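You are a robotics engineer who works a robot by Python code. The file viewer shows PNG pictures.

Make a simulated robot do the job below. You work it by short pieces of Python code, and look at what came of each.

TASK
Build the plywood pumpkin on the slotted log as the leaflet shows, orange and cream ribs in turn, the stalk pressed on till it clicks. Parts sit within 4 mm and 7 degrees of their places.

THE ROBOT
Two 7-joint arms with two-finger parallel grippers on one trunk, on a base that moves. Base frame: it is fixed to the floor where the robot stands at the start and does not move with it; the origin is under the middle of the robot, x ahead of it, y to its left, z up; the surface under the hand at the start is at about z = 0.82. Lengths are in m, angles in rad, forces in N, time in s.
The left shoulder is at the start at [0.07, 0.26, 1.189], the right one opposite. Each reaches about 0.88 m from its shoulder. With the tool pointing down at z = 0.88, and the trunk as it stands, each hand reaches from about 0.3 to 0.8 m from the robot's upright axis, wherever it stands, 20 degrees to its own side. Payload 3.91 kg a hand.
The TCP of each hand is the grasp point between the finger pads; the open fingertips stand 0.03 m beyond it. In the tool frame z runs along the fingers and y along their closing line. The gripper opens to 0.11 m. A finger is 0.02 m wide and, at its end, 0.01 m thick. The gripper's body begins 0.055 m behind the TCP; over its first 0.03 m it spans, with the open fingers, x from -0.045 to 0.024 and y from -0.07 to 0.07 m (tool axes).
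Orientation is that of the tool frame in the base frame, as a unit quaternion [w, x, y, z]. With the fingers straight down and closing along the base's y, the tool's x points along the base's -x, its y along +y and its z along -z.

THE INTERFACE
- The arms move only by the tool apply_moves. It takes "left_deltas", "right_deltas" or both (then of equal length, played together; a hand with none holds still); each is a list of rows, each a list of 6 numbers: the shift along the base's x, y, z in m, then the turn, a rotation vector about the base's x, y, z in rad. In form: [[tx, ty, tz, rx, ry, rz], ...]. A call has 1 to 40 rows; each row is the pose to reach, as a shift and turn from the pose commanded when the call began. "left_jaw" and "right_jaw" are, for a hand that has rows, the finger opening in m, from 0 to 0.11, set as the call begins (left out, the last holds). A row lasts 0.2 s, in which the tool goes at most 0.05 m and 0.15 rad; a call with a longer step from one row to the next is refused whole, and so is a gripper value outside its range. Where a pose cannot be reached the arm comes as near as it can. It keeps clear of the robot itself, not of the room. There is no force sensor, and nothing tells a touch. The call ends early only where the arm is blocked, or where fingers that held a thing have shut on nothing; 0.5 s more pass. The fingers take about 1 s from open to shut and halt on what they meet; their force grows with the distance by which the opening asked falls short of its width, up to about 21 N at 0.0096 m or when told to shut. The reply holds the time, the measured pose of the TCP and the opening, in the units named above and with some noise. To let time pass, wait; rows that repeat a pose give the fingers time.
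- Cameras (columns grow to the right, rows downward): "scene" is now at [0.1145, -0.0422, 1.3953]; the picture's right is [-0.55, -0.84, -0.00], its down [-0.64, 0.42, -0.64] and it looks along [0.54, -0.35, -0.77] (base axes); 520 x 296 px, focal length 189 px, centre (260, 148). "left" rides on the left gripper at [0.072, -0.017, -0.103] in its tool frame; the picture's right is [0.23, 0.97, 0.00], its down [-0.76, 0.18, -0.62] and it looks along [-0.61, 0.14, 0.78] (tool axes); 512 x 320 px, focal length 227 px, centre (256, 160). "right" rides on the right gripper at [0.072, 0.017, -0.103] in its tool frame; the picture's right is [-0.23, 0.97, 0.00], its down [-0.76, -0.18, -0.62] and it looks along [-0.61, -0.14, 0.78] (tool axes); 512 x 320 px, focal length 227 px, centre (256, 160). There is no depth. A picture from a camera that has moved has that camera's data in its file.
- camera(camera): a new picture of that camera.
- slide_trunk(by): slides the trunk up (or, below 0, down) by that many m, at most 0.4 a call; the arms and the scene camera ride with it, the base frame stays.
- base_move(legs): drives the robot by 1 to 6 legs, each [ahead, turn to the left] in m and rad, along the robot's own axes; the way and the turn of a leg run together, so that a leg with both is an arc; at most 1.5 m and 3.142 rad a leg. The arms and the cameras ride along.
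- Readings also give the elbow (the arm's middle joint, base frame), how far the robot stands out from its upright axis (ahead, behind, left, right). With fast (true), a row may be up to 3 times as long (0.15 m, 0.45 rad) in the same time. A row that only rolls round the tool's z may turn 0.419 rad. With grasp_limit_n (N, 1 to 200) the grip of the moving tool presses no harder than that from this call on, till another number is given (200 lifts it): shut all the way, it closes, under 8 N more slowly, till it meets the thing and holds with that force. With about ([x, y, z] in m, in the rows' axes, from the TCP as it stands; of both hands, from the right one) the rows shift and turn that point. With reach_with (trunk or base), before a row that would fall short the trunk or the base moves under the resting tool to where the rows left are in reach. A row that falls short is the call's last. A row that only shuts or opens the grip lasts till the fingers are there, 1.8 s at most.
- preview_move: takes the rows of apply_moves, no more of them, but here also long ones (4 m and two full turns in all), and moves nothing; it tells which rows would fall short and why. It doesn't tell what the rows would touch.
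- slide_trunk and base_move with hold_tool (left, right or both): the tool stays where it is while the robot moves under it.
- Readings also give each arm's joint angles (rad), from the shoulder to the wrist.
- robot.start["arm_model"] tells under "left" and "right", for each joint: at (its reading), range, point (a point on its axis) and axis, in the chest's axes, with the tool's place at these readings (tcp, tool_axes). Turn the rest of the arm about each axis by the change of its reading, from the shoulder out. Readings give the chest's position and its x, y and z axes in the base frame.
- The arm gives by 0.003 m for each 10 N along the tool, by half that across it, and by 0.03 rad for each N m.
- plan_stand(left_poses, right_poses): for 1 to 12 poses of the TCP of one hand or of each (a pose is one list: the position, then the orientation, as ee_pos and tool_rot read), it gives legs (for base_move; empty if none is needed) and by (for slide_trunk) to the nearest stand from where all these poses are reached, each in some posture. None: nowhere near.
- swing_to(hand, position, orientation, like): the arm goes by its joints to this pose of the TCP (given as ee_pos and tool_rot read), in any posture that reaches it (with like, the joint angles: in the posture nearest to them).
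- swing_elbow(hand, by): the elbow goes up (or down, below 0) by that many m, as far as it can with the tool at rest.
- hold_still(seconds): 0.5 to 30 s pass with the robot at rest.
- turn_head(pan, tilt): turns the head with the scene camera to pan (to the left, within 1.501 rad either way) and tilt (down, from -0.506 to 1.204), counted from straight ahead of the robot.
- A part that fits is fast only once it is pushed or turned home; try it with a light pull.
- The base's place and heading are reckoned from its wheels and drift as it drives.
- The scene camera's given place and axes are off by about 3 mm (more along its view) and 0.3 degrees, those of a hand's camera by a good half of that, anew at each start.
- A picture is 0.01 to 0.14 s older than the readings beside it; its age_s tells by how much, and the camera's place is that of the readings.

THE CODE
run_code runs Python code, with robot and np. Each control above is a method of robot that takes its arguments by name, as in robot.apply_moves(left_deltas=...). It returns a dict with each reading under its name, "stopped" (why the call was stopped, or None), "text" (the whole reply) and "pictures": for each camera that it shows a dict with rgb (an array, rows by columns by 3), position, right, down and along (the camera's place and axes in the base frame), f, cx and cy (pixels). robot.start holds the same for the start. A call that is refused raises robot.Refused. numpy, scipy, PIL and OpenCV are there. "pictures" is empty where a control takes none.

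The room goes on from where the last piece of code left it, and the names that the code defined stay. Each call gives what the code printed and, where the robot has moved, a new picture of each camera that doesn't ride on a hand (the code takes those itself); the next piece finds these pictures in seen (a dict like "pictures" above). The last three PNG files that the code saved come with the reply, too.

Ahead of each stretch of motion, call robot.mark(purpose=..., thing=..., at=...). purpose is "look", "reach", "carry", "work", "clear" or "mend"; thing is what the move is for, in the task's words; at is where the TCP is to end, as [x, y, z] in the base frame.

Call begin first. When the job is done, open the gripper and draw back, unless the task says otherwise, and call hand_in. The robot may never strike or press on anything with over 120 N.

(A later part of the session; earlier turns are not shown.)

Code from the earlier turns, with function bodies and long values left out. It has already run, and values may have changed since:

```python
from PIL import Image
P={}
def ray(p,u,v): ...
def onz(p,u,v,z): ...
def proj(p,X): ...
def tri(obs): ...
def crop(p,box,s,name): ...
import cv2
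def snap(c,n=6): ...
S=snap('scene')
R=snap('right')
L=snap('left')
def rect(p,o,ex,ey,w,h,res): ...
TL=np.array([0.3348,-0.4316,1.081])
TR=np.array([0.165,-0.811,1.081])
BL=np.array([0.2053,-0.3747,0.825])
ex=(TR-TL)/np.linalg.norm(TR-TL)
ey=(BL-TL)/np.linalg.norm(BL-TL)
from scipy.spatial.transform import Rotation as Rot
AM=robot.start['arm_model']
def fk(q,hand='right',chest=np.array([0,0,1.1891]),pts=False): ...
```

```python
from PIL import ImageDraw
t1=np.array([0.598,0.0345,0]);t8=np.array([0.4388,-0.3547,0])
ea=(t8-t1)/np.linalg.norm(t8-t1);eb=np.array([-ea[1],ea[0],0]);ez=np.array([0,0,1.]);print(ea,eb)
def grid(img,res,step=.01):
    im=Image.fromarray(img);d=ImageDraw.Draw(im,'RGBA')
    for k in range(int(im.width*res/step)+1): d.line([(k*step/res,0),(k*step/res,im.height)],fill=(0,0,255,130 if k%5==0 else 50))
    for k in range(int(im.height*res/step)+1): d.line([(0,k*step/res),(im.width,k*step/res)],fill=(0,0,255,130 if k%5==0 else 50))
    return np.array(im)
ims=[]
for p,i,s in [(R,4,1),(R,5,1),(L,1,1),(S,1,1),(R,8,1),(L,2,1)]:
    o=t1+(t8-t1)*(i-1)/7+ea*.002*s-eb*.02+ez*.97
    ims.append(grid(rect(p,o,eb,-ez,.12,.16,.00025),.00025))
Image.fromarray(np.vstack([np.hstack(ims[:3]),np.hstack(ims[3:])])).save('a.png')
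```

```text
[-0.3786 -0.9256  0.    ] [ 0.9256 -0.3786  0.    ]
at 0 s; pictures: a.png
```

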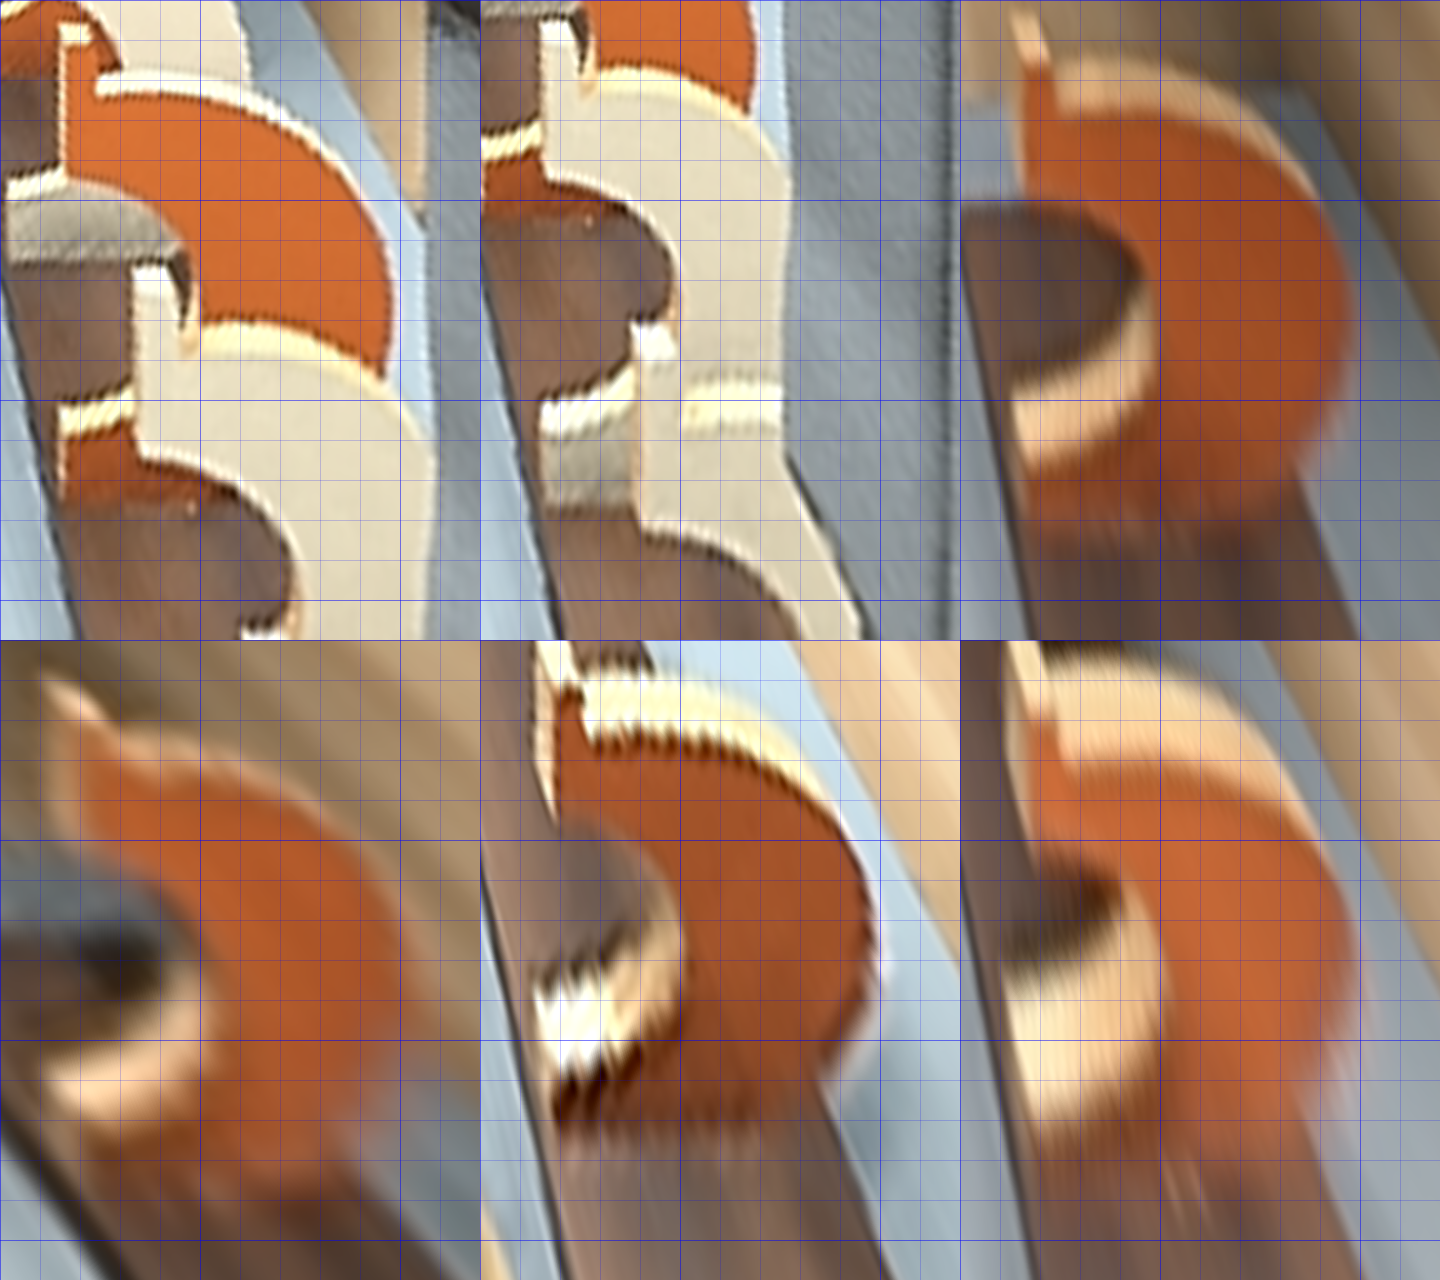

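```python
RD=np.diag([-1.,1,-1])
def Rpsi(deg): return Rot.from_euler('z',deg,degrees=True).as_matrix()@RD
def q2R(q): return Rot.from_quat([q[1],q[2],q[3],q[0]]).as_matrix()
def R2q(Rm):
    q=Rot.from_matrix(Rm).as_quat();return [q[3],q[0],q[1],q[2]]
# commanded state: x,y,z,psi(deg),lean rotvec (base x,y; rad)
CMD={'right':np.array([0.3816,-0.4406,1.1606,0,0,0]),'left':np.array([0.5483,-0.0364,1.1327,0,0,0])}
def Rof(s): return Rot.from_rotvec([s[4],s[5],0]).as_matrix()@Rpsi(s[3])
def full(w): 
    w=list(w);return np.array(w+[0]*(6-len(w)),float)
def path(hand,wps,v=0.04,w=0.14,blend=0.04,vend=None):
    pts=[CMD[hand]]+[full(x) for x in wps]
    # round the corners
    dense=[pts[0]]
    for i in range(1,len(pts)):
        a,b=pts[i-1],pts[i]
        if i<len(pts)-1:
            c=pts[i+1];l1=np.linalg.norm((b-a)[:3]);l2=np.linalg.norm((c-b)[:3])
            p0=b+(a-b)*min(.5,blend/max(l1,1e-6));p1=b+(c-b)*min(.5,blend/max(l2,1e-6))
            s=dense[-1];dense+=[s+(p0-s)*t for t in np.linspace(0,1,41)[1:]]
            dense+=[(1-t)**2*p0+2*t*(1-t)*b+t*t*p1 for t in np.linspace(0,1,41)[1:]]
        else:
            s=dense[-1];dense+=[s+(b-s)*t for t in np.linspace(0,1,41)[1:]]
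    D=np.array(dense);d=np.diff(D,axis=0)
    ang=np.sqrt(np.radians(d[:,3])**2+d[:,4]**2+d[:,5]**2)
    T=np.r_[0,np.cumsum(np.maximum(np.linalg.norm(d[:,:3],axis=1)/v,ang/w)+1e-9)]
    n=max(1,int(np.ceil(T[-1])))
    while True:
        k=np.arange(n)+.5;sp=np.minimum(1,np.minimum(k+.3,n-k+.3)/2.2)
        if sp.sum()>=T[-1]:break
        n+=1
    tt=np.cumsum(sp)/sp.sum()*T[-1]
    return np.stack([np.interp(tt,T,D[:,j]) for j in range(6)],1)
def rows_of(hand,S_):
    c=CMD[hand];R0=Rof(c);out=[]
    for s in S_:
        out.append([float(x) for x in np.r_[s[:3]-c[:3],Rot.from_matrix(Rof(s)@R0.T).as_rotvec()]])
    return out
LOG=[]
def show(r,hand='right'):
    e=np.array(r[hand+'_ee_pos'])-CMD[hand][:3];er=Rot.from_matrix(q2R(r[hand+'_tool_rot'])@Rof(CMD[hand]).T).as_rotvec()
    print('t',r['clock'],'stop',r['stopped'],'cmd',CMD[hand],'err mm',np.round(e*1e3,1),'mrad',np.round(er*1e3,1),'jaw',r[hand+'_gripper_width'],'\n  q',r[hand+'_joint angles'],'elbow',r[hand+'_elbow'],'chest',r['chest position'])
def go(wps,jaw=None,left=None,hold=0,lim=None,**kw):
    global LAST
    S_=path('right',wps,**kw)
    if hold:S_=np.vstack([S_]+[S_[-1:]]*hold)
    a={}
    if left is not None:
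        SL=path('left',left);n=max(len(SL),len(S_))
        SL=np.vstack([SL]+[SL[-1:]]*(n-len(SL)));S_=np.vstack([S_]+[S_[-1:]]*(n-len(S_)))
        a['left_deltas']=rows_of('left',SL)
    a['right_deltas']=rows_of('right',S_)
    if jaw is not None:a['right_jaw']=jaw
    if lim is not None:a['grasp_limit_n']=lim
    r=robot.apply_moves(**a)
    CMD['right']=S_[-1].copy()
    if left is not None:CMD['left']=SL[-1].copy()
    LAST=r;LOG.append((CMD['right'].copy(),{k:v for k,v in r.items() if k!='pictures'}));show(r)
    if r['stopped']:print(r['text']);raise RuntimeError('stopped')
    return r
def pv(wps,hand='right',**kw):
    S_=path(hand,wps,**kw);r=robot.preview_move(**{hand+'_deltas':rows_of(hand,S_)});print(len(S_),r['text']);return r
g8=t8+eb*.026
r=pv([[g8[0],g8[1],1.08,-22],[g8[0],g8[1],.943,-22]]);print(r.keys())
r=pv([[.45,.28,1.13,30]],'left')
LC=np.array([.399,-.755])
for psi,pr in [(104.3,104.3),(194.3,14.3),(14.3,194.3),(104.3,284.3),(239.3,59.3),(-30.7,149.3)]:
    c=LC+.0425*np.array([np.cos(np.radians(pr)),np.sin(np.radians(pr))])
    print(psi,pr);r=pv([[.48,-.6,1.15,psi*.6],[c[0],c[1],1.12,psi],[c[0],c[1],.955,psi]],w=.2)
```

```text
9 right hand would fall short: row 7, 8, 9 (row 7: joint 5, 7 at its end (1 is at the shoulder); short by 0.037 m and 0.0 rad; another posture of the arm reaches the last pose; with reach_with the robot looks for a place from which the rows are in reach)
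dict_keys(['stopped', 'text', 'right hand would fall short', 'pictures'])
10 left hand would fall short: row 3, 4, 5, 6, 7, 8, 9, 10 (row 3: joint 5, 7 at its end (1 is at the shoulder); short by 0.016 m and 0.017 rad; another posture of the arm reaches the last pose; with reach_with the robot looks for a place from which the rows are in reach)
104.3 104.3
15 every row is in reach
194.3 14.3
23 right hand would fall short: row 18, 19, 20, 21, 22, 23 (row 18: joint 5, 7 at its end (1 is at the shoulder); short by 0.005 m and 1.082 rad; another posture of the arm reaches the last pose; with reach_with the robot looks for a place from which the rows are in reach)
14.3 194.3
16 every row is in reach
104.3 284.3
16 every row is in reach
239.3 59.3
26 right hand would fall short: row 17, 18, 19, 20, 21, 22, 23, 24, 25, 26 (row 17: joint 5, 7 at its end (1 is at the shoulder); short by 0.004 m and 1.536 rad; another posture of the arm reaches the last pose; with reach_with the robot looks for a place from which the rows are in reach)
-30.7 149.3
15 every row is in reach
at 0 s; pictures: scene
```

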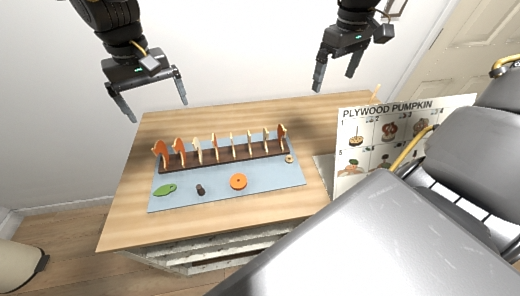

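```python
def _rod(a,t):
    K=np.array([[0,-a[2],a[1]],[a[2],0,-a[0]],[-a[1],a[0],0]]);return np.eye(3)+np.sin(t)*K+(1-np.cos(t))*K@K
MM={h:dict(a=[np.array(x)/np.linalg.norm(x) for x in AM[h]['axis']],p=np.array(AM[h]['point']),at=np.array(AM[h]['at']),tcp=np.array(AM[h]['tcp']),R=np.array(AM[h]['tool_axes']).T,rng=np.array(AM[h]['range'])) for h in AM}
def fkj(q,hand='right',cz=1.1891):
    m=MM[hand];Rm=np.eye(3);t=np.array([0,0,cz]);J=[];A=[]
    for i in range(7):
        p=m['p'][i];J.append(Rm@p+t);A.append(Rm@m['a'][i])
        Ri=_rod(m['a'][i],q[i]-m['at'][i]);t=Rm@(p-Ri@p)+t;Rm=Rm@Ri
    pos=Rm@m['tcp']+t;J=np.array(J);A=np.array(A)
    return pos,Rm@m['R'],J,np.vstack([np.cross(A,pos-J).T,A.T])
def ik(pos,Rt,q0,hand='right',cz=1.1891,fix=None,it=60,clip=True):
    q=np.array(q0,float);rng=MM[hand]['rng']
    for k in range(it):
        p,Rm,J,Jac=fkj(q,hand,cz)
        e=np.r_[pos-p,Rot.from_matrix(Rt@Rm.T).as_rotvec()]
        if np.abs(e).max()<1e-4:return q,J
        if fix is not None:Jac[:,fix]=0
        dq=Jac.T@np.linalg.solve(Jac@Jac.T+1e-4*np.eye(6),e);dq*=min(1,.4/np.abs(dq).max())
        q+=dq
        if clip:q[:6]=np.clip(q[:6],rng[:6,0],rng[:6,1])
    return None,None
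rs=np.random.RandomState(0)
def sols(pos,psi,cz,hand='right',j5s=(-1.4,-1,-.5,0,.5,1,1.4)):
    rng=MM[hand]['rng']
    for j5 in j5s:
        found=[]
        for k in range(10):
            q0=rs.uniform(rng[:,0],rng[:,1]);q0[4]=j5
            q,J=ik(np.array(pos),Rpsi(psi),q0,hand,cz,fix=4,it=40)
            if q is None:continue
            q[6]=(q[6]+np.pi/2)%(2*np.pi)-np.pi/2
            if not any(np.abs(q-f).max()<.05 for f in found):
                found.append(q);print('  ',np.round(q,2),'elb',np.round(J[3],2),'j5',np.round(J[4],2))
for cz in (1.189,1.32):
  for n,pos in dict(rib8=[.463,-.365,.943],rib1=[.622,.025,.943],rib1up=[.622,.025,1.1],log=[.4,-.755,.955],logup=[.42,-.79,1.1],washer=[.403,-.358,.858],leaf=[.525,.06,.858]).items():
    print(cz,n);sols(pos,0,cz)
```

```text
1.189 rib8
   [ 1.84  0.92 -1.9   2.01 -1.4   0.1   2.63] elb [ 0.31 -0.54  1.25] j5 [ 0.46 -0.36  1.21]
   [ 2.16  0.78 -2.46  2.03 -1.    0.18  2.69] elb [ 0.32 -0.51  1.33] j5 [ 0.45 -0.36  1.21]
   [-0.98  2.36  0.68  2.03 -1.    0.18  2.69] elb [ 0.32 -0.51  1.33] j5 [ 0.45 -0.36  1.21]
   [ 2.   -0.32  2.16  2.03  1.    0.18  3.07] elb [ 0.41 -0.17  1.33] j5 [ 0.45 -0.36  1.21]
1.189 rib1
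   [ 1.7  -0.36 -2.05  0.53 -1.4   0.52  2.47] elb [ 0.41 -0.1   1.22] j5 [0.59 0.05 1.2 ]
   [ 1.84 -0.32 -2.36  0.86 -1.    0.74  2.87] elb [ 0.42 -0.12  1.26] j5 [0.57 0.04 1.19]
1.189 rib1up
   [ 2.12 -0.38 -2.49  0.8  -1.    1.13  2.84] elb [ 0.38 -0.1   1.35] j5 [0.55 0.05 1.32]
1.189 log
   [-1.05  1.92  0.72  0.9  -1.4   0.36  1.2 ] elb [ 0.21 -0.61  1.24] j5 [ 0.41 -0.73  1.22]
   [-0.79  2.05  0.08  1.09 -1.    0.63  1.49] elb [ 0.22 -0.6   1.29] j5 [ 0.4  -0.71  1.21]
   [-0.75  2.19 -0.33  1.21 -0.5   0.77  1.83] elb [ 0.24 -0.57  1.33] j5 [ 0.39 -0.7   1.2 ]
   [-0.82  2.31 -0.61  1.24  0.    0.81  2.16] elb [ 0.26 -0.55  1.34] j5 [ 0.37 -0.71  1.2 ]
   [2.32 0.83 2.54 1.24 0.   0.81 2.16] elb [ 0.26 -0.55  1.34] j5 [ 0.37 -0.71  1.2 ]
   [-0.95  2.4  -0.84  1.21  0.5   0.77  2.48] elb [ 0.3  -0.53  1.32] j5 [ 0.36 -0.72  1.2 ]
   [2.19 0.75 2.3  1.21 0.5  0.77 2.48] elb [ 0.3  -0.53  1.33] j5 [ 0.36 -0.72  1.2 ]
   [2.   0.7  2.06 1.09 1.   0.63 2.82] elb [ 0.32 -0.52  1.29] j5 [ 0.36 -0.74  1.21]
   [-1.14  2.44 -1.09  1.09  1.    0.63  2.82] elb [ 0.32 -0.52  1.29] j5 [ 0.36 -0.74  1.21]
   [1.8  0.69 1.78 0.9  1.4  0.36 3.11] elb [ 0.34 -0.52  1.24] j5 [ 0.37 -0.75  1.22]
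1.189 logup
   [-0.88  2.3  -0.26  0.63 -1.    1.25  1.33] elb [ 0.28 -0.55  1.32] j5 [ 0.44 -0.72  1.31]
   [-0.72  2.34 -0.49  0.87 -0.5   1.21  1.77] elb [ 0.26 -0.54  1.36] j5 [ 0.41 -0.72  1.32]
   [2.44 0.78 2.45 0.93 0.   1.21 2.15] elb [ 0.25 -0.54  1.37] j5 [ 0.38 -0.73  1.32]
   [-0.7   2.37 -0.69  0.93  0.    1.21  2.15] elb [ 0.25 -0.54  1.37] j5 [ 0.38 -0.73  1.32]
   [2.39 0.78 2.3  0.87 0.5  1.21 2.54] elb [ 0.26 -0.54  1.36] j5 [ 0.36 -0.75  1.32]
   [-0.75  2.36 -0.85  0.87  0.5   1.21  2.54] elb [ 0.26 -0.54  1.36] j5 [ 0.36 -0.75  1.32]
   [-0.85  2.27 -0.89  0.63  1.    1.25  2.98] elb [ 0.25 -0.56  1.32] j5 [ 0.35 -0.78  1.31]
   [2.3  0.87 2.25 0.63 1.   1.25 2.98] elb [ 0.25 -0.56  1.32] j5 [ 0.35 -0.78  1.31]
1.189 washer
   [ 1.5   1.   -1.74  2.16 -1.4  -0.16  2.72] elb [ 0.3  -0.56  1.17] j5 [ 0.41 -0.36  1.12]
   [ 1.9   0.87 -2.38  2.18 -1.   -0.12  2.75] elb [ 0.32 -0.54  1.25] j5 [ 0.41 -0.36  1.13]
   [-1.02  2.56  0.24  2.19 -0.5  -0.08  2.8 ] elb [ 0.36 -0.46  1.33] j5 [ 0.41 -0.36  1.13]
   [ 1.79 -0.32  2.19  2.18  1.   -0.12  2.96] elb [ 0.43 -0.16  1.25] j5 [ 0.41 -0.36  1.13]
1.189 leaf
   [ 1.52 -0.21 -1.75  1.1  -1.4   0.03  2.88] elb [ 0.43 -0.15  1.16] j5 [0.52 0.06 1.13]
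   [ 1.73 -0.27 -2.17  1.24 -1.    0.34  3.13] elb [ 0.43 -0.13  1.23] j5 [0.5  0.06 1.12]
   [ 1.91 -0.4  -2.55  1.34 -0.5   0.52  3.45] elb [ 0.4  -0.1   1.28] j5 [0.49 0.05 1.12]
1.32 rib8
   [ 1.31  0.91 -1.58  1.83 -1.4  -0.21  2.47] elb [ 0.32 -0.54  1.25] j5 [ 0.48 -0.37  1.21]
   [ 1.7   0.82 -2.24  1.88 -1.   -0.08  2.57] elb [ 0.34 -0.52  1.34] j5 [ 0.47 -0.37  1.21]
   [ 1.67 -0.3   2.17  1.88  1.   -0.08  3.19] elb [ 0.44 -0.17  1.34] j5 [ 0.47 -0.36  1.21]
1.32 rib1
   [ 1.51 -0.39 -2.43  0.55 -1.    0.65  2.73] elb [ 0.41 -0.1   1.28] j5 [0.58 0.04 1.19]
   [ 1.01 -0.33 -0.16  0.54 -1.   -1.6   1.36] elb [ 0.39 -0.13  1.16] j5 [ 0.61 -0.05  1.13]
   [ 0.86 -0.36 -0.18  0.82 -0.5  -1.75  0.88] elb [ 0.36 -0.12  1.11] j5 [ 0.57 -0.03  1.12]
   [ 0.82 -0.36 -0.32  0.89  0.   -1.77  0.48] elb [ 0.35 -0.12  1.1 ] j5 [ 0.55 -0.01  1.12]
   [ 0.85 -0.39 -0.43  0.82  0.5  -1.75  0.07] elb [ 0.35 -0.11  1.11] j5 [0.55 0.02 1.12]
1.32 rib1up
   [ 1.76 -0.36 -2.09  0.56 -1.4   0.59  2.49] elb [ 0.41 -0.1   1.37] j5 [0.59 0.05 1.35]
   [ 1.89 -0.32 -2.37  0.88 -1.    0.79  2.88] elb [ 0.41 -0.12  1.41] j5 [0.57 0.04 1.34]
1.32 log
   [ 1.17  1.18 -1.29  0.6  -1.4  -0.01  0.96] elb [ 0.23 -0.6   1.26] j5 [ 0.4  -0.76  1.22]
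   [ 0.69  0.83  0.98  0.6  -1.4  -1.79  0.22] elb [ 0.23 -0.56  1.15] j5 [ 0.33 -0.77  1.13]
   [ 1.67  1.2  -2.38  0.89 -1.    0.45  1.39] elb [ 0.23 -0.6   1.31] j5 [ 0.41 -0.72  1.21]
   [ 0.63  0.69  1.08  0.89 -1.   -1.91 -0.21] elb [ 0.24 -0.52  1.11] j5 [ 0.33 -0.74  1.12]
   [ 0.51  0.63  0.81  1.1   0.   -1.89 -0.98] elb [ 0.23 -0.5   1.08] j5 [ 0.36 -0.69  1.12]
   [1.82 0.84 2.55 1.05 0.5  0.63 2.53] elb [ 0.31 -0.55  1.35] j5 [ 0.36 -0.73  1.21]
   [ 0.51  0.67  0.63  1.05  0.5  -1.9  -1.35] elb [ 0.23 -0.51  1.08] j5 [ 0.38 -0.68  1.12]
   [ 0.59  0.73  0.42  0.89  1.   -1.91  4.53] elb [ 0.25 -0.52  1.11] j5 [ 0.41 -0.68  1.12]
   [ 1.37  0.74  1.8   0.6   1.4  -0.01  3.36] elb [ 0.32 -0.54  1.26] j5 [ 0.4  -0.75  1.22]
1.32 logup
   [-0.92  2.2  -0.25  0.93 -0.5   0.96  1.78] elb [ 0.26 -0.57  1.43] j5 [ 0.41 -0.73  1.33]
   [-0.92  2.26 -0.53  0.99  0.    0.98  2.15] elb [ 0.27 -0.56  1.44] j5 [ 0.38 -0.74  1.33]
   [-1.01  2.3  -0.74  0.93  0.5   0.96  2.53] elb [ 0.28 -0.56  1.43] j5 [ 0.37 -0.75  1.33]
   [2.13 0.84 2.4  0.93 0.5  0.96 2.53] elb [ 0.28 -0.56  1.43] j5 [ 0.37 -0.75  1.33]
   [1.99 0.86 2.23 0.73 1.   0.89 2.94] elb [ 0.29 -0.56  1.39] j5 [ 0.36 -0.78  1.34]
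1.32 washer
   [ 0.88  0.93 -1.29  1.87 -1.4  -0.46  2.41] elb [ 0.27 -0.54  1.17] j5 [ 0.43 -0.38  1.12]
   [ 1.35  0.9  -2.03  1.91 -1.   -0.33  2.52] elb [ 0.32 -0.54  1.25] j5 [ 0.42 -0.37  1.12]
   [ 1.43 -0.33  2.16  1.91  1.   -0.33  3.19] elb [ 0.43 -0.16  1.25] j5 [ 0.43 -0.36  1.12]
1.32 leaf
   [ 1.08 -0.28 -1.24  0.61 -1.4  -0.64  2.32] elb [ 0.39 -0.13  1.16] j5 [0.56 0.03 1.11]
   [ 1.39 -0.33 -2.21  0.9  -1.    0.21  2.92] elb [ 0.41 -0.11  1.24] j5 [0.51 0.06 1.12]
   [ 0.65 -0.35 -0.3   0.9  -1.   -1.67  1.45] elb [ 0.31 -0.12  1.06] j5 [ 0.52 -0.02  1.04]
   [ 0.56 -0.35 -0.39  1.06 -0.5  -1.72  1.01] elb [ 0.28 -0.12  1.04] j5 [ 0.48 -0.    1.04]
   [ 0.53 -0.34 -0.52  1.1   0.   -1.73  0.61] elb [ 0.27 -0.12  1.03] j5 [0.46 0.02 1.04]
   [ 0.55 -0.36 -0.64  1.06  0.5  -1.72  0.22] elb [ 0.27 -0.11  1.04] j5 [0.45 0.04 1.04]
at 0 s; pictures: none, as the robot has not moved
```

```python
print('cabinet foot',onz(S,565/3,828/3,0),onz(S,720/3,806/3,0))
tA=np.array([-0.404,-0.915]);tB=np.array([0.915,-0.404]);tO=np.array([0.451,0.271])
for X in (onz(S,565/3,828/3,0),onz(S,720/3,806/3,0)):print((X[:2]-tO)@tA,(X[:2]-tO)@tB)
rng=MM['right']['rng']
J5S=np.arange(-1.4,1.41,.2)
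def feas(pos,hd,cz,bx=(0,0),branch='flip',verbose=False):
    Rz=Rot.from_euler('z',-hd).as_matrix();pl=Rz@(np.array(pos)-np.r_[bx,0]);out=[]
    for j5 in J5S:
        for q0 in ([-.7,2.2,-.5*j5-.3,1.3,j5,.7,2],[.2,2.2,-.8,1.3,j5,.7,1]):
            q,J=ik(pl,Rz@Rpsi(0),q0,'right',cz,fix=4,it=25,clip=False)
            if q is not None:break
        if q is None:continue
        q=(q+np.pi)%(2*np.pi)-np.pi
        if q[1]<-np.pi/2:q[1]+=2*np.pi
        if (q[1]<np.pi/2)==(branch=='flip'):
            q[0]+=np.pi;q[2]+=np.pi;q1=np.pi-q[1];q=(q+np.pi)%(2*np.pi)-np.pi;q[1]=q1
        m=np.minimum(q[:6]-rng[:6,0],rng[:6,1]-q[:6]);m[3]=min(m[3],q[3]-.45)
        out.append(m.min())
        if verbose and m.min()>0:print('   ',np.round(q,2),np.round(Rz.T@J[3]+np.r_[bx,0],2),np.round(Rz.T@J[4]+np.r_[bx,0],2))
    return max(out) if out else -9
PTS=dict(rib8=[.463,-.365,.943],rib4=[.555,-.143,.943],rib1=[.622,.025,.943],rib1up=[.622,.025,1.08],log=[.42,-.79,.955],logup=[.42,-.79,1.1],washer=[.403,-.358,.858],disc=[.42,-.154,.86],stalk=[.456,-.034,.87],leaf=[.525,.06,.858])
print(list(PTS))
import time;t0=time.time()
for br,hds in (('flip',(.6,.9,1.15,1.4)),('norm',(-.1,0,.1,.2))):
  for hd in hds:
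    for cz in ((1.1,1.19) if br=='flip' else (1.25,1.32,1.4)):
        print(br,hd,cz,np.round([feas(p,hd,cz,branch=br) for p in PTS.values()],2))
print(time.time()-t0)
```

```text
cabinet foot [0.4691 0.2529 0.    ] [ 0.3292 -0.032   0.    ]
0.009231426311252061 0.023895073604073946
0.3264408505115364 0.010916277877197338
['rib8', 'rib4', 'rib1', 'rib1up', 'log', 'logup', 'washer', 'disc', 'stalk', 'leaf']
flip 0.6 1.1 [ 0.14  0.26  0.08 -0.02  0.4   0.11 -0.01 -0.19  0.02 -0.04]
flip 0.6 1.19 [ 0.15  0.27  0.05  0.07  0.35  0.34  0.08 -0.07  0.   -0.13]
flip 0.9 1.1 [ 0.19  0.1   0.31  0.17 -9.   -9.    0.07 -0.3  -0.18  0.16]
flip 0.9 1.19 [ 0.21  0.12  0.43  0.27 -9.   -9.    0.16 -0.17 -0.08  0.13]
flip 1.15 1.1 [ 0.05  0.08  0.29  0.17 -9.   -9.   -0.   -0.27 -0.27  0.01]
flip 1.15 1.19 [ 0.14  0.11  0.31  0.27 -9.   -9.    0.07 -0.14 -0.16  0.11]
flip 1.4 1.1 [ 0.03  0.18  0.24  0.07 -9.   -9.    0.12 -0.13 -0.25 -0.05]
flip 1.4 1.19 [ 0.07  0.19  0.27  0.15 -9.   -9.    0.27 -0.02 -0.14  0.05]
norm -0.1 1.25 [ 0.27  0.38 -0.13 -0.09  0.01  0.15  0.35  0.4   0.28 -0.  ]
norm -0.1 1.32 [ 0.36  0.4  -0.2  -0.1  -0.15  0.14  0.47  0.42  0.27 -0.11]
norm -0.1 1.4 [ 0.47  0.44 -9.   -0.14 -9.   -0.01  0.47  0.47  0.27 -0.27]
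norm 0 1.25 [0.27 0.37 0.07 0.07 0.18 0.33 0.32 0.38 0.4  0.15]
norm 0 1.32 [ 0.33  0.4   0.01  0.08 -0.03  0.28  0.47  0.42  0.39  0.11]
norm 0 1.4 [ 0.47  0.46 -0.09  0.06 -0.16  0.16  0.47  0.47  0.38 -0.06]
norm 0.1 1.25 [0.27 0.35 0.27 0.27 0.26 0.45 0.28 0.36 0.42 0.27]
norm 0.1 1.32 [0.28 0.4  0.24 0.27 0.02 0.42 0.47 0.41 0.42 0.27]
norm 0.1 1.4 [0.47 0.47 0.05 0.27 0.02 0.25 0.57 0.47 0.47 0.16]
norm 0.2 1.25 [0.34 0.32 0.32 0.27 0.39 0.47 0.3  0.32 0.4  0.4 ]
norm 0.2 1.32 [0.35 0.38 0.35 0.3  0.08 0.53 0.47 0.4  0.42 0.38]
norm 0.2 1.4 [0.47 0.47 0.36 0.33 0.07 0.37 0.67 0.47 0.47 0.34]
7.567146301269531
at 0 s; pictures: none, as the robot has not moved
```

```python
def allsol(pos,hd,cz,bx=(0,0),Rt=None):
    Rz=Rot.from_euler('z',-hd).as_matrix();pl=Rz@(np.array(pos)-np.r_[bx,0]);out=[]
    Rt=Rz@(Rpsi(0) if Rt is None else Rt)
    seeds=[[-.7,2.2,-.5,1.3,0,.7,2],[.2,2.2,-1.3,1.3,0,.7,1],[2.1,.2,-3.,1.3,0,.7,3],[2.2,.7,2.7,1.3,0,.7,2.5],[.8,2.2,-2.3,1.3,0,.7,0]]
    q00=None
    for s in seeds:
        q,J=ik(pl,Rt,s,'right',cz,fix=4,it=40,clip=False)
        if q is not None and q[3]>0 and abs(q[5])<1.9 and J[4][2]>pl[2]+.19 and q[5]>-1:q00=q;break
    if q00 is None:return out
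    for sg in (-1,1):
        q=q00.copy()
        for j5 in np.arange(0 if sg<0 else .1,1.45,.1)*sg:
            q[4]=j5;q,J=ik(pl,Rt,q,'right',cz,fix=4,it=40,clip=False)
            if q is None:break
            for f in (0,1):
                u=q.copy()
                if f:u[0]+=np.pi;u[2]+=np.pi;u[1]=np.pi-u[1]
                u=(u+np.pi)%(2*np.pi)-np.pi;u[6]=(u[6]+np.pi/2)%(2*np.pi)-np.pi/2
                m=np.minimum(u[:6]-rng[:6,0],rng[:6,1]-u[:6]);m[3]=min(m[3],u[3]-.4)
                cl='flip' if u[1]>np.pi/2 else('n-' if u[2]<0 else 'n+')
                out.append((cl,m.min(),u,(J@Rz)+np.r_[bx,0]))
    return out
def best(o,cl): 
    v=[x[1] for x in o if x[0]==cl];return max(v) if v else -9
print(list(PTS))
for hd in (-.2,-.1,0,.1,.2,.4,.55,.7,.85):
    for cz in (1.19,1.26,1.33):
        O=[allsol(p,hd,cz) for p in PTS.values()]
        for cl in ('flip','n-','n+'):
            b=np.round([best(o,cl) for o in O],2)
            if b.min()>-.3:print(hd,cz,cl,b)
```

```text
['rib8', 'rib4', 'rib1', 'rib1up', 'log', 'logup', 'washer', 'disc', 'stalk', 'leaf']
0 1.33 n- [ 0.37  0.41  0.01  0.08  0.01 -0.11  0.47  0.43  0.39  0.11]
0.1 1.33 n- [ 0.37  0.4   0.23  0.28  0.13 -0.04  0.47  0.42  0.43  0.27]
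0.1 1.33 n+ [ 0.26 -0.08 -0.14 -0.16 -0.06  0.44  0.25 -0.14 -0.28 -0.28]
0.2 1.19 n+ [ 0.31 -0.03 -0.11 -0.07  0.53  0.36  0.19 -0.12 -0.29 -0.29]
0.2 1.26 n+ [ 0.38 -0.01 -0.11 -0.11  0.37  0.5   0.33 -0.1  -0.28 -0.26]
0.2 1.33 n- [ 0.37  0.39  0.37  0.37  0.18 -0.19  0.5   0.42  0.43  0.38]
0.2 1.33 n+ [ 0.35 -0.01 -0.1  -0.11 -0.03  0.55  0.32 -0.1  -0.27 -0.23]
0.4 1.19 flip [ 0.2   0.16 -0.18 -0.21  0.61  0.45  0.11  0.01 -0.15 -0.27]
0.4 1.19 n+ [ 0.2   0.12 -0.01  0.    0.28  0.    0.11  0.04 -0.18 -0.19]
0.4 1.26 n+ [ 0.27  0.13 -0.02 -0.01  0.38  0.03  0.24  0.08 -0.14 -0.18]
0.4 1.33 n+ [ 0.39  0.14  0.01 -0.01  0.38  0.26  0.29  0.03 -0.14 -0.13]
0.55 1.19 flip [ 0.16  0.3  -0.02  0.02  0.49  0.43  0.09 -0.04 -0.05 -0.14]
0.55 1.26 flip [ 0.23  0.2  -0.08  0.05  0.3   0.51  0.22 -0.14 -0.15 -0.24]
0.7 1.19 flip [ 0.16  0.2   0.15  0.17  0.08  0.22  0.1  -0.12  0.04 -0.04]
0.7 1.26 flip [ 0.22  0.27  0.07  0.23 -0.25  0.24  0.23 -0.14 -0.1  -0.16]
at 0 s; pictures: none, as the robot has not moved
```

```python
def ud(d):return np.array([np.cos(np.radians(d)),np.sin(np.radians(d)),0])
PT2={}
for pr in (14.3,104.3,194.3,239.3,284.3,329.3):
    for z in (.955,1.03,1.1):PT2[f'{pr:.0f}/{z}']=np.r_[LC,z]+.0425*ud(pr)
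PT2.update(c=np.r_[LC,1.06],rib1=PTS['rib1'],leaf=PTS['leaf'])
print(list(PT2))
for hd in (0,.07,.14):
    for cz in (1.31,1.34,1.37,1.40):
        print(hd,cz,np.round([best(allsol(p,hd,cz),'n-') for p in PT2.values()],2))
pv([[.136,-.57,1.18,-22]])
for w in ([.45,.30,1.05,0],[.45,.30,1.0,0],[.5,.30,1.1,0],[.45,.28,1.13,0]):pv([w],'left')
```

```text
['14/0.955', '14/1.03', '14/1.1', '104/0.955', '104/1.03', '104/1.1', '194/0.955', '194/1.03', '194/1.1', '239/0.955', '239/1.03', '239/1.1', '284/0.955', '284/1.03', '284/1.1', '329/0.955', '329/1.03', '329/1.1', 'c', 'rib1', 'leaf']
0 1.31 [ 0.31  0.17  0.07  0.27  0.11 -0.14  0.27  0.07 -0.22  0.26  0.17 -0.04  0.03  0.03 -0.2   0.03  0.06 -0.16  0.07  0.03  0.13]
0 1.34 [ 0.28  0.27  0.07  0.37  0.17  0.05  0.37  0.17 -0.02  0.22  0.21  0.07  0.05  0.06 -0.06  0.05  0.07 -0.02  0.17 -0.01  0.1 ]
0 1.37 [ 0.21  0.27  0.17  0.47  0.27  0.07  0.46  0.27  0.07  0.2   0.22  0.14  0.01  0.08 -0.01 -0.02  0.08  0.01  0.22 -0.11  0.02]
0 1.4 [ 0.15  0.26  0.21  0.51  0.37  0.17  0.4   0.37  0.17  0.13  0.24  0.17 -0.09  0.03  0.01 -0.05  0.07  0.03  0.27 -0.31 -0.06]
0.07 1.31 [ 0.32  0.17 -0.03  0.27  0.03 -0.51  0.27 -0.04 -9.    0.31  0.08 -0.24  0.1  -0.   -0.15  0.15  0.06 -0.08  0.04  0.18  0.24]
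0.07 1.34 [ 0.33  0.21  0.07  0.37  0.11 -0.38  0.37  0.09 -0.46  0.27  0.17 -0.02  0.08  0.04 -0.09  0.09  0.1  -0.03  0.07  0.15  0.22]
0.07 1.37 [ 0.29  0.27  0.14  0.47  0.23 -0.12  0.47  0.26 -0.2   0.24  0.27  0.07  0.05  0.07  0.02  0.1   0.1   0.09  0.17  0.11  0.19]
0.07 1.4 [0.21 0.34 0.17 0.57 0.34 0.07 0.45 0.37 0.07 0.19 0.25 0.17 0.02 0.12 0.08 0.03 0.1  0.14 0.27 0.04 0.12]
0.14 1.31 [ 0.3   0.07 -0.26  0.17 -9.   -9.    0.27 -9.   -9.    0.3   0.07 -0.55  0.15  0.06 -0.23  0.16  0.14 -0.16 -0.42  0.32  0.32]
0.14 1.34 [ 0.35  0.17 -0.05  0.37 -9.   -9.    0.37 -9.   -9.    0.3   0.17 -0.36  0.11  0.11 -0.02  0.16  0.17  0.05 -0.05  0.3   0.31]
0.14 1.37 [ 0.34  0.27  0.07  0.47 -9.   -9.    0.55 -9.   -9.    0.3   0.27 -0.01  0.1   0.11  0.03  0.15  0.17  0.06  0.09  0.28  0.29]
0.14 1.4 [ 0.27  0.37  0.17  0.57  0.27 -9.    0.49  0.27 -9.    0.26  0.28  0.07  0.09  0.14  0.07  0.11  0.14  0.09  0.27  0.23  0.27]
9 every row is in reach
11 every row is in reach
12 left hand would fall short: row 6, 7, 8 (row 6: joint 5, 7 at its end (1 is at the shoulder); short by 0.036 m and 0.0 rad; another posture of the arm reaches the last pose; with reach_with the robot looks for a place from which the rows are in reach)
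11 every row is in reach
10 every row is in reach
at 0 s; pictures: scene
```

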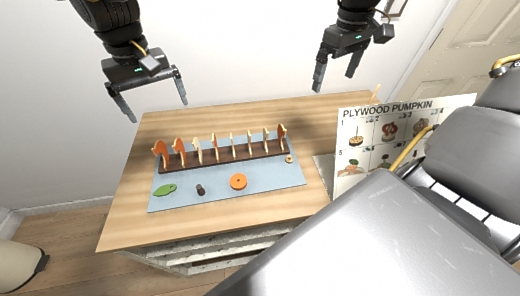

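```python
robot.mark(purpose='look',thing='leaflet',at=[.136,-.57,1.18])
r=go([[.136,-.57,1.18,-22]],jaw=0.03,left=[[.43,.31,1.10,0]])
print(r['pictures'].keys());show(r,'left');print(r['stands out'])
R=snap('right');RL=R
Image.fromarray(R['rgb']).rotate(180).resize((1536,960),Image.LANCZOS).save('a.png')
Image.fromarray(rect(R,TL-.01*ex-.01*ey,ex,ey,.44,.32,.0003)).save('b.png')
```

```text
t 2.9 stop None cmd [  0.136  -0.57    1.18  -22.      0.      0.   ] err mm [-0.2 -0.5  0. ] mrad [ 3.5 -2.7  1.7] jaw 0.0296 
  q [0.684, 2.55, -0.592, 2.208, -1.353, 0.756, 2.063] elbow [-0.1022, -0.4861, 1.4408] chest [-0.0001, -0.001, 1.1899]
dict_keys([])
t 2.9 stop None cmd [0.43 0.31 1.1  0.   0.   0.  ] err mm [-1.5  1.3 -0.8] mrad [0. 0. 0.] jaw 0.1098 
  q [2.428, 0.752, -2.162, 2.162, -1.272, 0.515, 2.876] elbow [0.2781, 0.5009, 1.4014] chest [-0.0001, -0.001, 1.1899]
[0.478, 0.284, 0.578, 0.632]
at 3 s; pictures: scene, a.png, b.png
```

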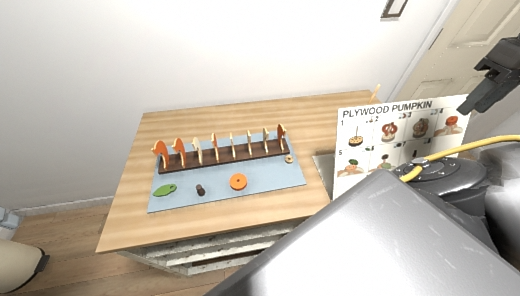

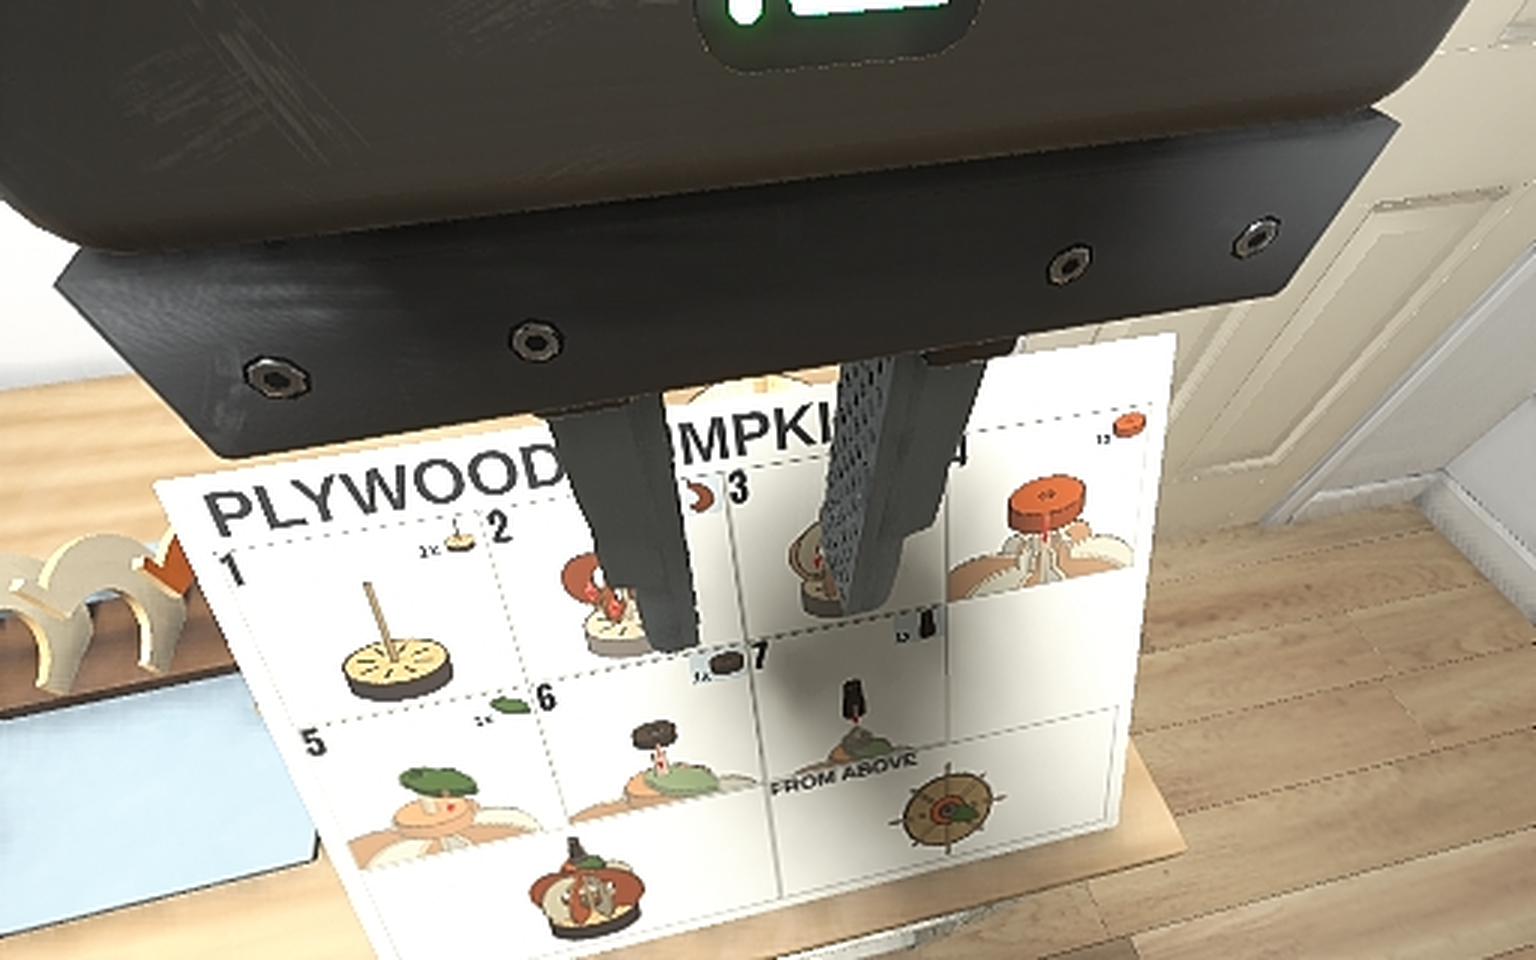

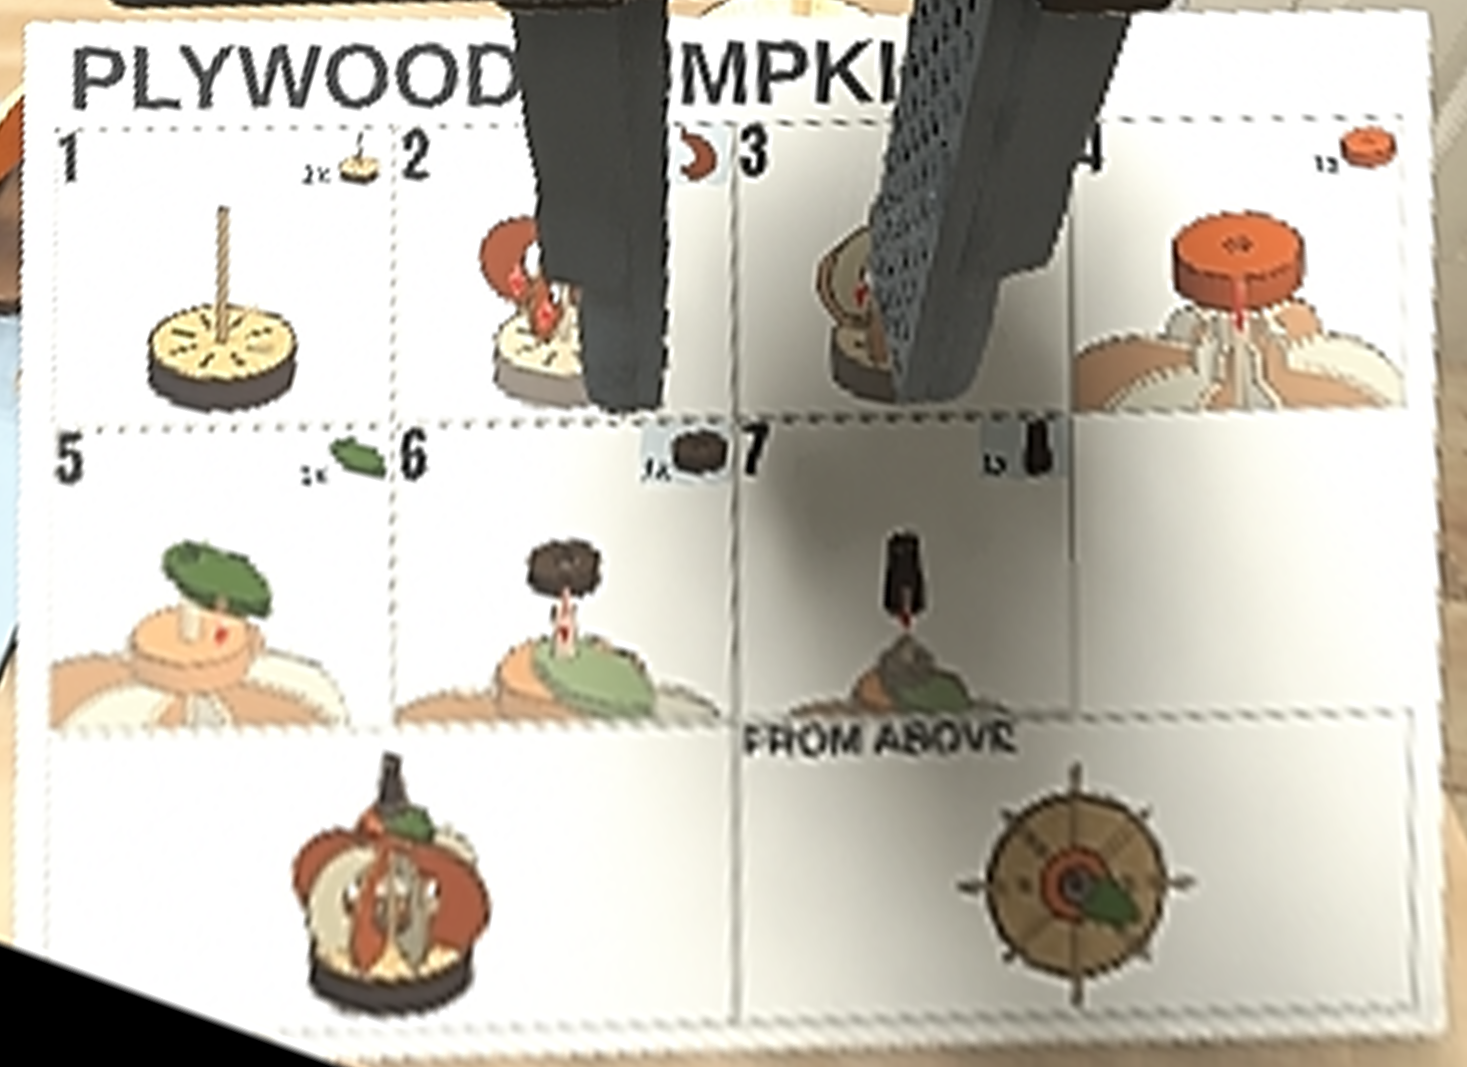

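```python
a=rect(R,TL+.265*ex+.21*ey,ex,ey,.1,.09,.00012);b=rect(R,TL+.06*ex+.21*ey,ex,ey,.1,.09,.00012)
Image.fromarray(np.hstack([a,b])).save('a.png')
S1=snap('scene');Image.fromarray(rect(S1,TL-.01*ex-.01*ey,ex,ey,.44,.14,.0003)).save('b.png')
q0=np.array(LAST['right_joint angles']);cz=1.38
for zt in (1.2,1.25):
  o=[x for x in allsol([g8[0],g8[1],zt],.07,cz,Rt=Rpsi(-22)) if x[0]=='n-' and x[1]>0]
  for x in o:
    print(zt,np.round(x[2],2),round(x[1],2))
    tr=[]
    for t in np.linspace(0,1,9):
        p,Rm,J,_=fkj(q0+(x[2]-q0)*t,cz=cz);tr.append(np.r_[p,Rm[2,2]])
    print(np.round(np.array(tr).T,2))
```

```text
1.2 [ 2.4   0.87 -2.52  2.11 -1.1   0.31  3.09] 0.05
[[ 0.14  0.15  0.2   0.25  0.3   0.34  0.38  0.41  0.44]
 [-0.57 -0.57 -0.54 -0.49 -0.44 -0.4  -0.37 -0.37 -0.4 ]
 [ 1.37  1.29  1.22  1.18  1.15  1.14  1.15  1.16  1.2 ]
 [-1.   -0.97 -0.9  -0.84 -0.81 -0.84 -0.9  -0.97 -1.  ]]
1.2 [ 2.34  0.92 -2.39  2.1  -1.2   0.29  3.08] 0.17
[[ 0.14  0.15  0.19  0.24  0.29  0.34  0.37  0.41  0.44]
 [-0.57 -0.57 -0.55 -0.51 -0.46 -0.42 -0.39 -0.38 -0.4 ]
 [ 1.37  1.29  1.23  1.18  1.15  1.15  1.15  1.17  1.2 ]
 [-1.   -0.97 -0.92 -0.86 -0.84 -0.85 -0.91 -0.97 -1.  ]]
1.2 [ 2.26  0.96 -2.25  2.1  -1.3   0.28  3.07] 0.17
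[[ 0.14  0.15  0.19  0.24  0.29  0.33  0.37  0.4   0.44]
 [-0.57 -0.57 -0.55 -0.52 -0.47 -0.43 -0.4  -0.39 -0.4 ]
 [ 1.37  1.3   1.23  1.19  1.16  1.15  1.15  1.17  1.2 ]
 [-1.   -0.98 -0.93 -0.88 -0.86 -0.87 -0.92 -0.97 -1.  ]]
1.2 [ 2.16  0.99 -2.1   2.09 -1.4   0.26  3.06] 0.07
[[ 0.14  0.15  0.18  0.23  0.28  0.33  0.37  0.4   0.44]
 [-0.57 -0.57 -0.56 -0.52 -0.49 -0.45 -0.42 -0.4  -0.4 ]
 [ 1.37  1.3   1.24  1.19  1.17  1.15  1.16  1.17  1.2 ]
 [-1.   -0.98 -0.94 -0.9  -0.88 -0.89 -0.93 -0.98 -1.  ]]
1.25 [ 2.5   0.86 -2.46  2.09 -1.2   0.42  3.07] 0.1
[[ 0.14  0.15  0.2   0.25  0.3   0.35  0.38  0.41  0.44]
 [-0.57 -0.57 -0.54 -0.49 -0.44 -0.4  -0.38 -0.37 -0.4 ]
 [ 1.37  1.29  1.23  1.19  1.17  1.17  1.18  1.21  1.25]
 [-1.   -0.97 -0.9  -0.83 -0.8  -0.82 -0.89 -0.97 -1.  ]]
1.25 [ 2.43  0.91 -2.34  2.08 -1.3   0.41  3.06] 0.17
[[ 0.14  0.15  0.19  0.24  0.3   0.34  0.38  0.41  0.44]
 [-0.57 -0.57 -0.54 -0.5  -0.46 -0.42 -0.39 -0.38 -0.4 ]
 [ 1.37  1.3   1.24  1.19  1.17  1.17  1.18  1.21  1.25]
 [-1.   -0.97 -0.91 -0.85 -0.82 -0.84 -0.9  -0.97 -1.  ]]
1.25 [ 2.35  0.95 -2.2   2.07 -1.4   0.39  3.05] 0.07
[[ 0.14  0.15  0.19  0.24  0.29  0.34  0.37  0.41  0.44]
 [-0.57 -0.57 -0.55 -0.51 -0.47 -0.43 -0.4  -0.39 -0.4 ]
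 [ 1.37  1.3   1.24  1.2   1.18  1.18  1.19  1.21  1.25]
 [-1.   -0.98 -0.92 -0.87 -0.84 -0.86 -0.91 -0.97 -1.  ]]
at 3 s; pictures: a.png, b.png
```

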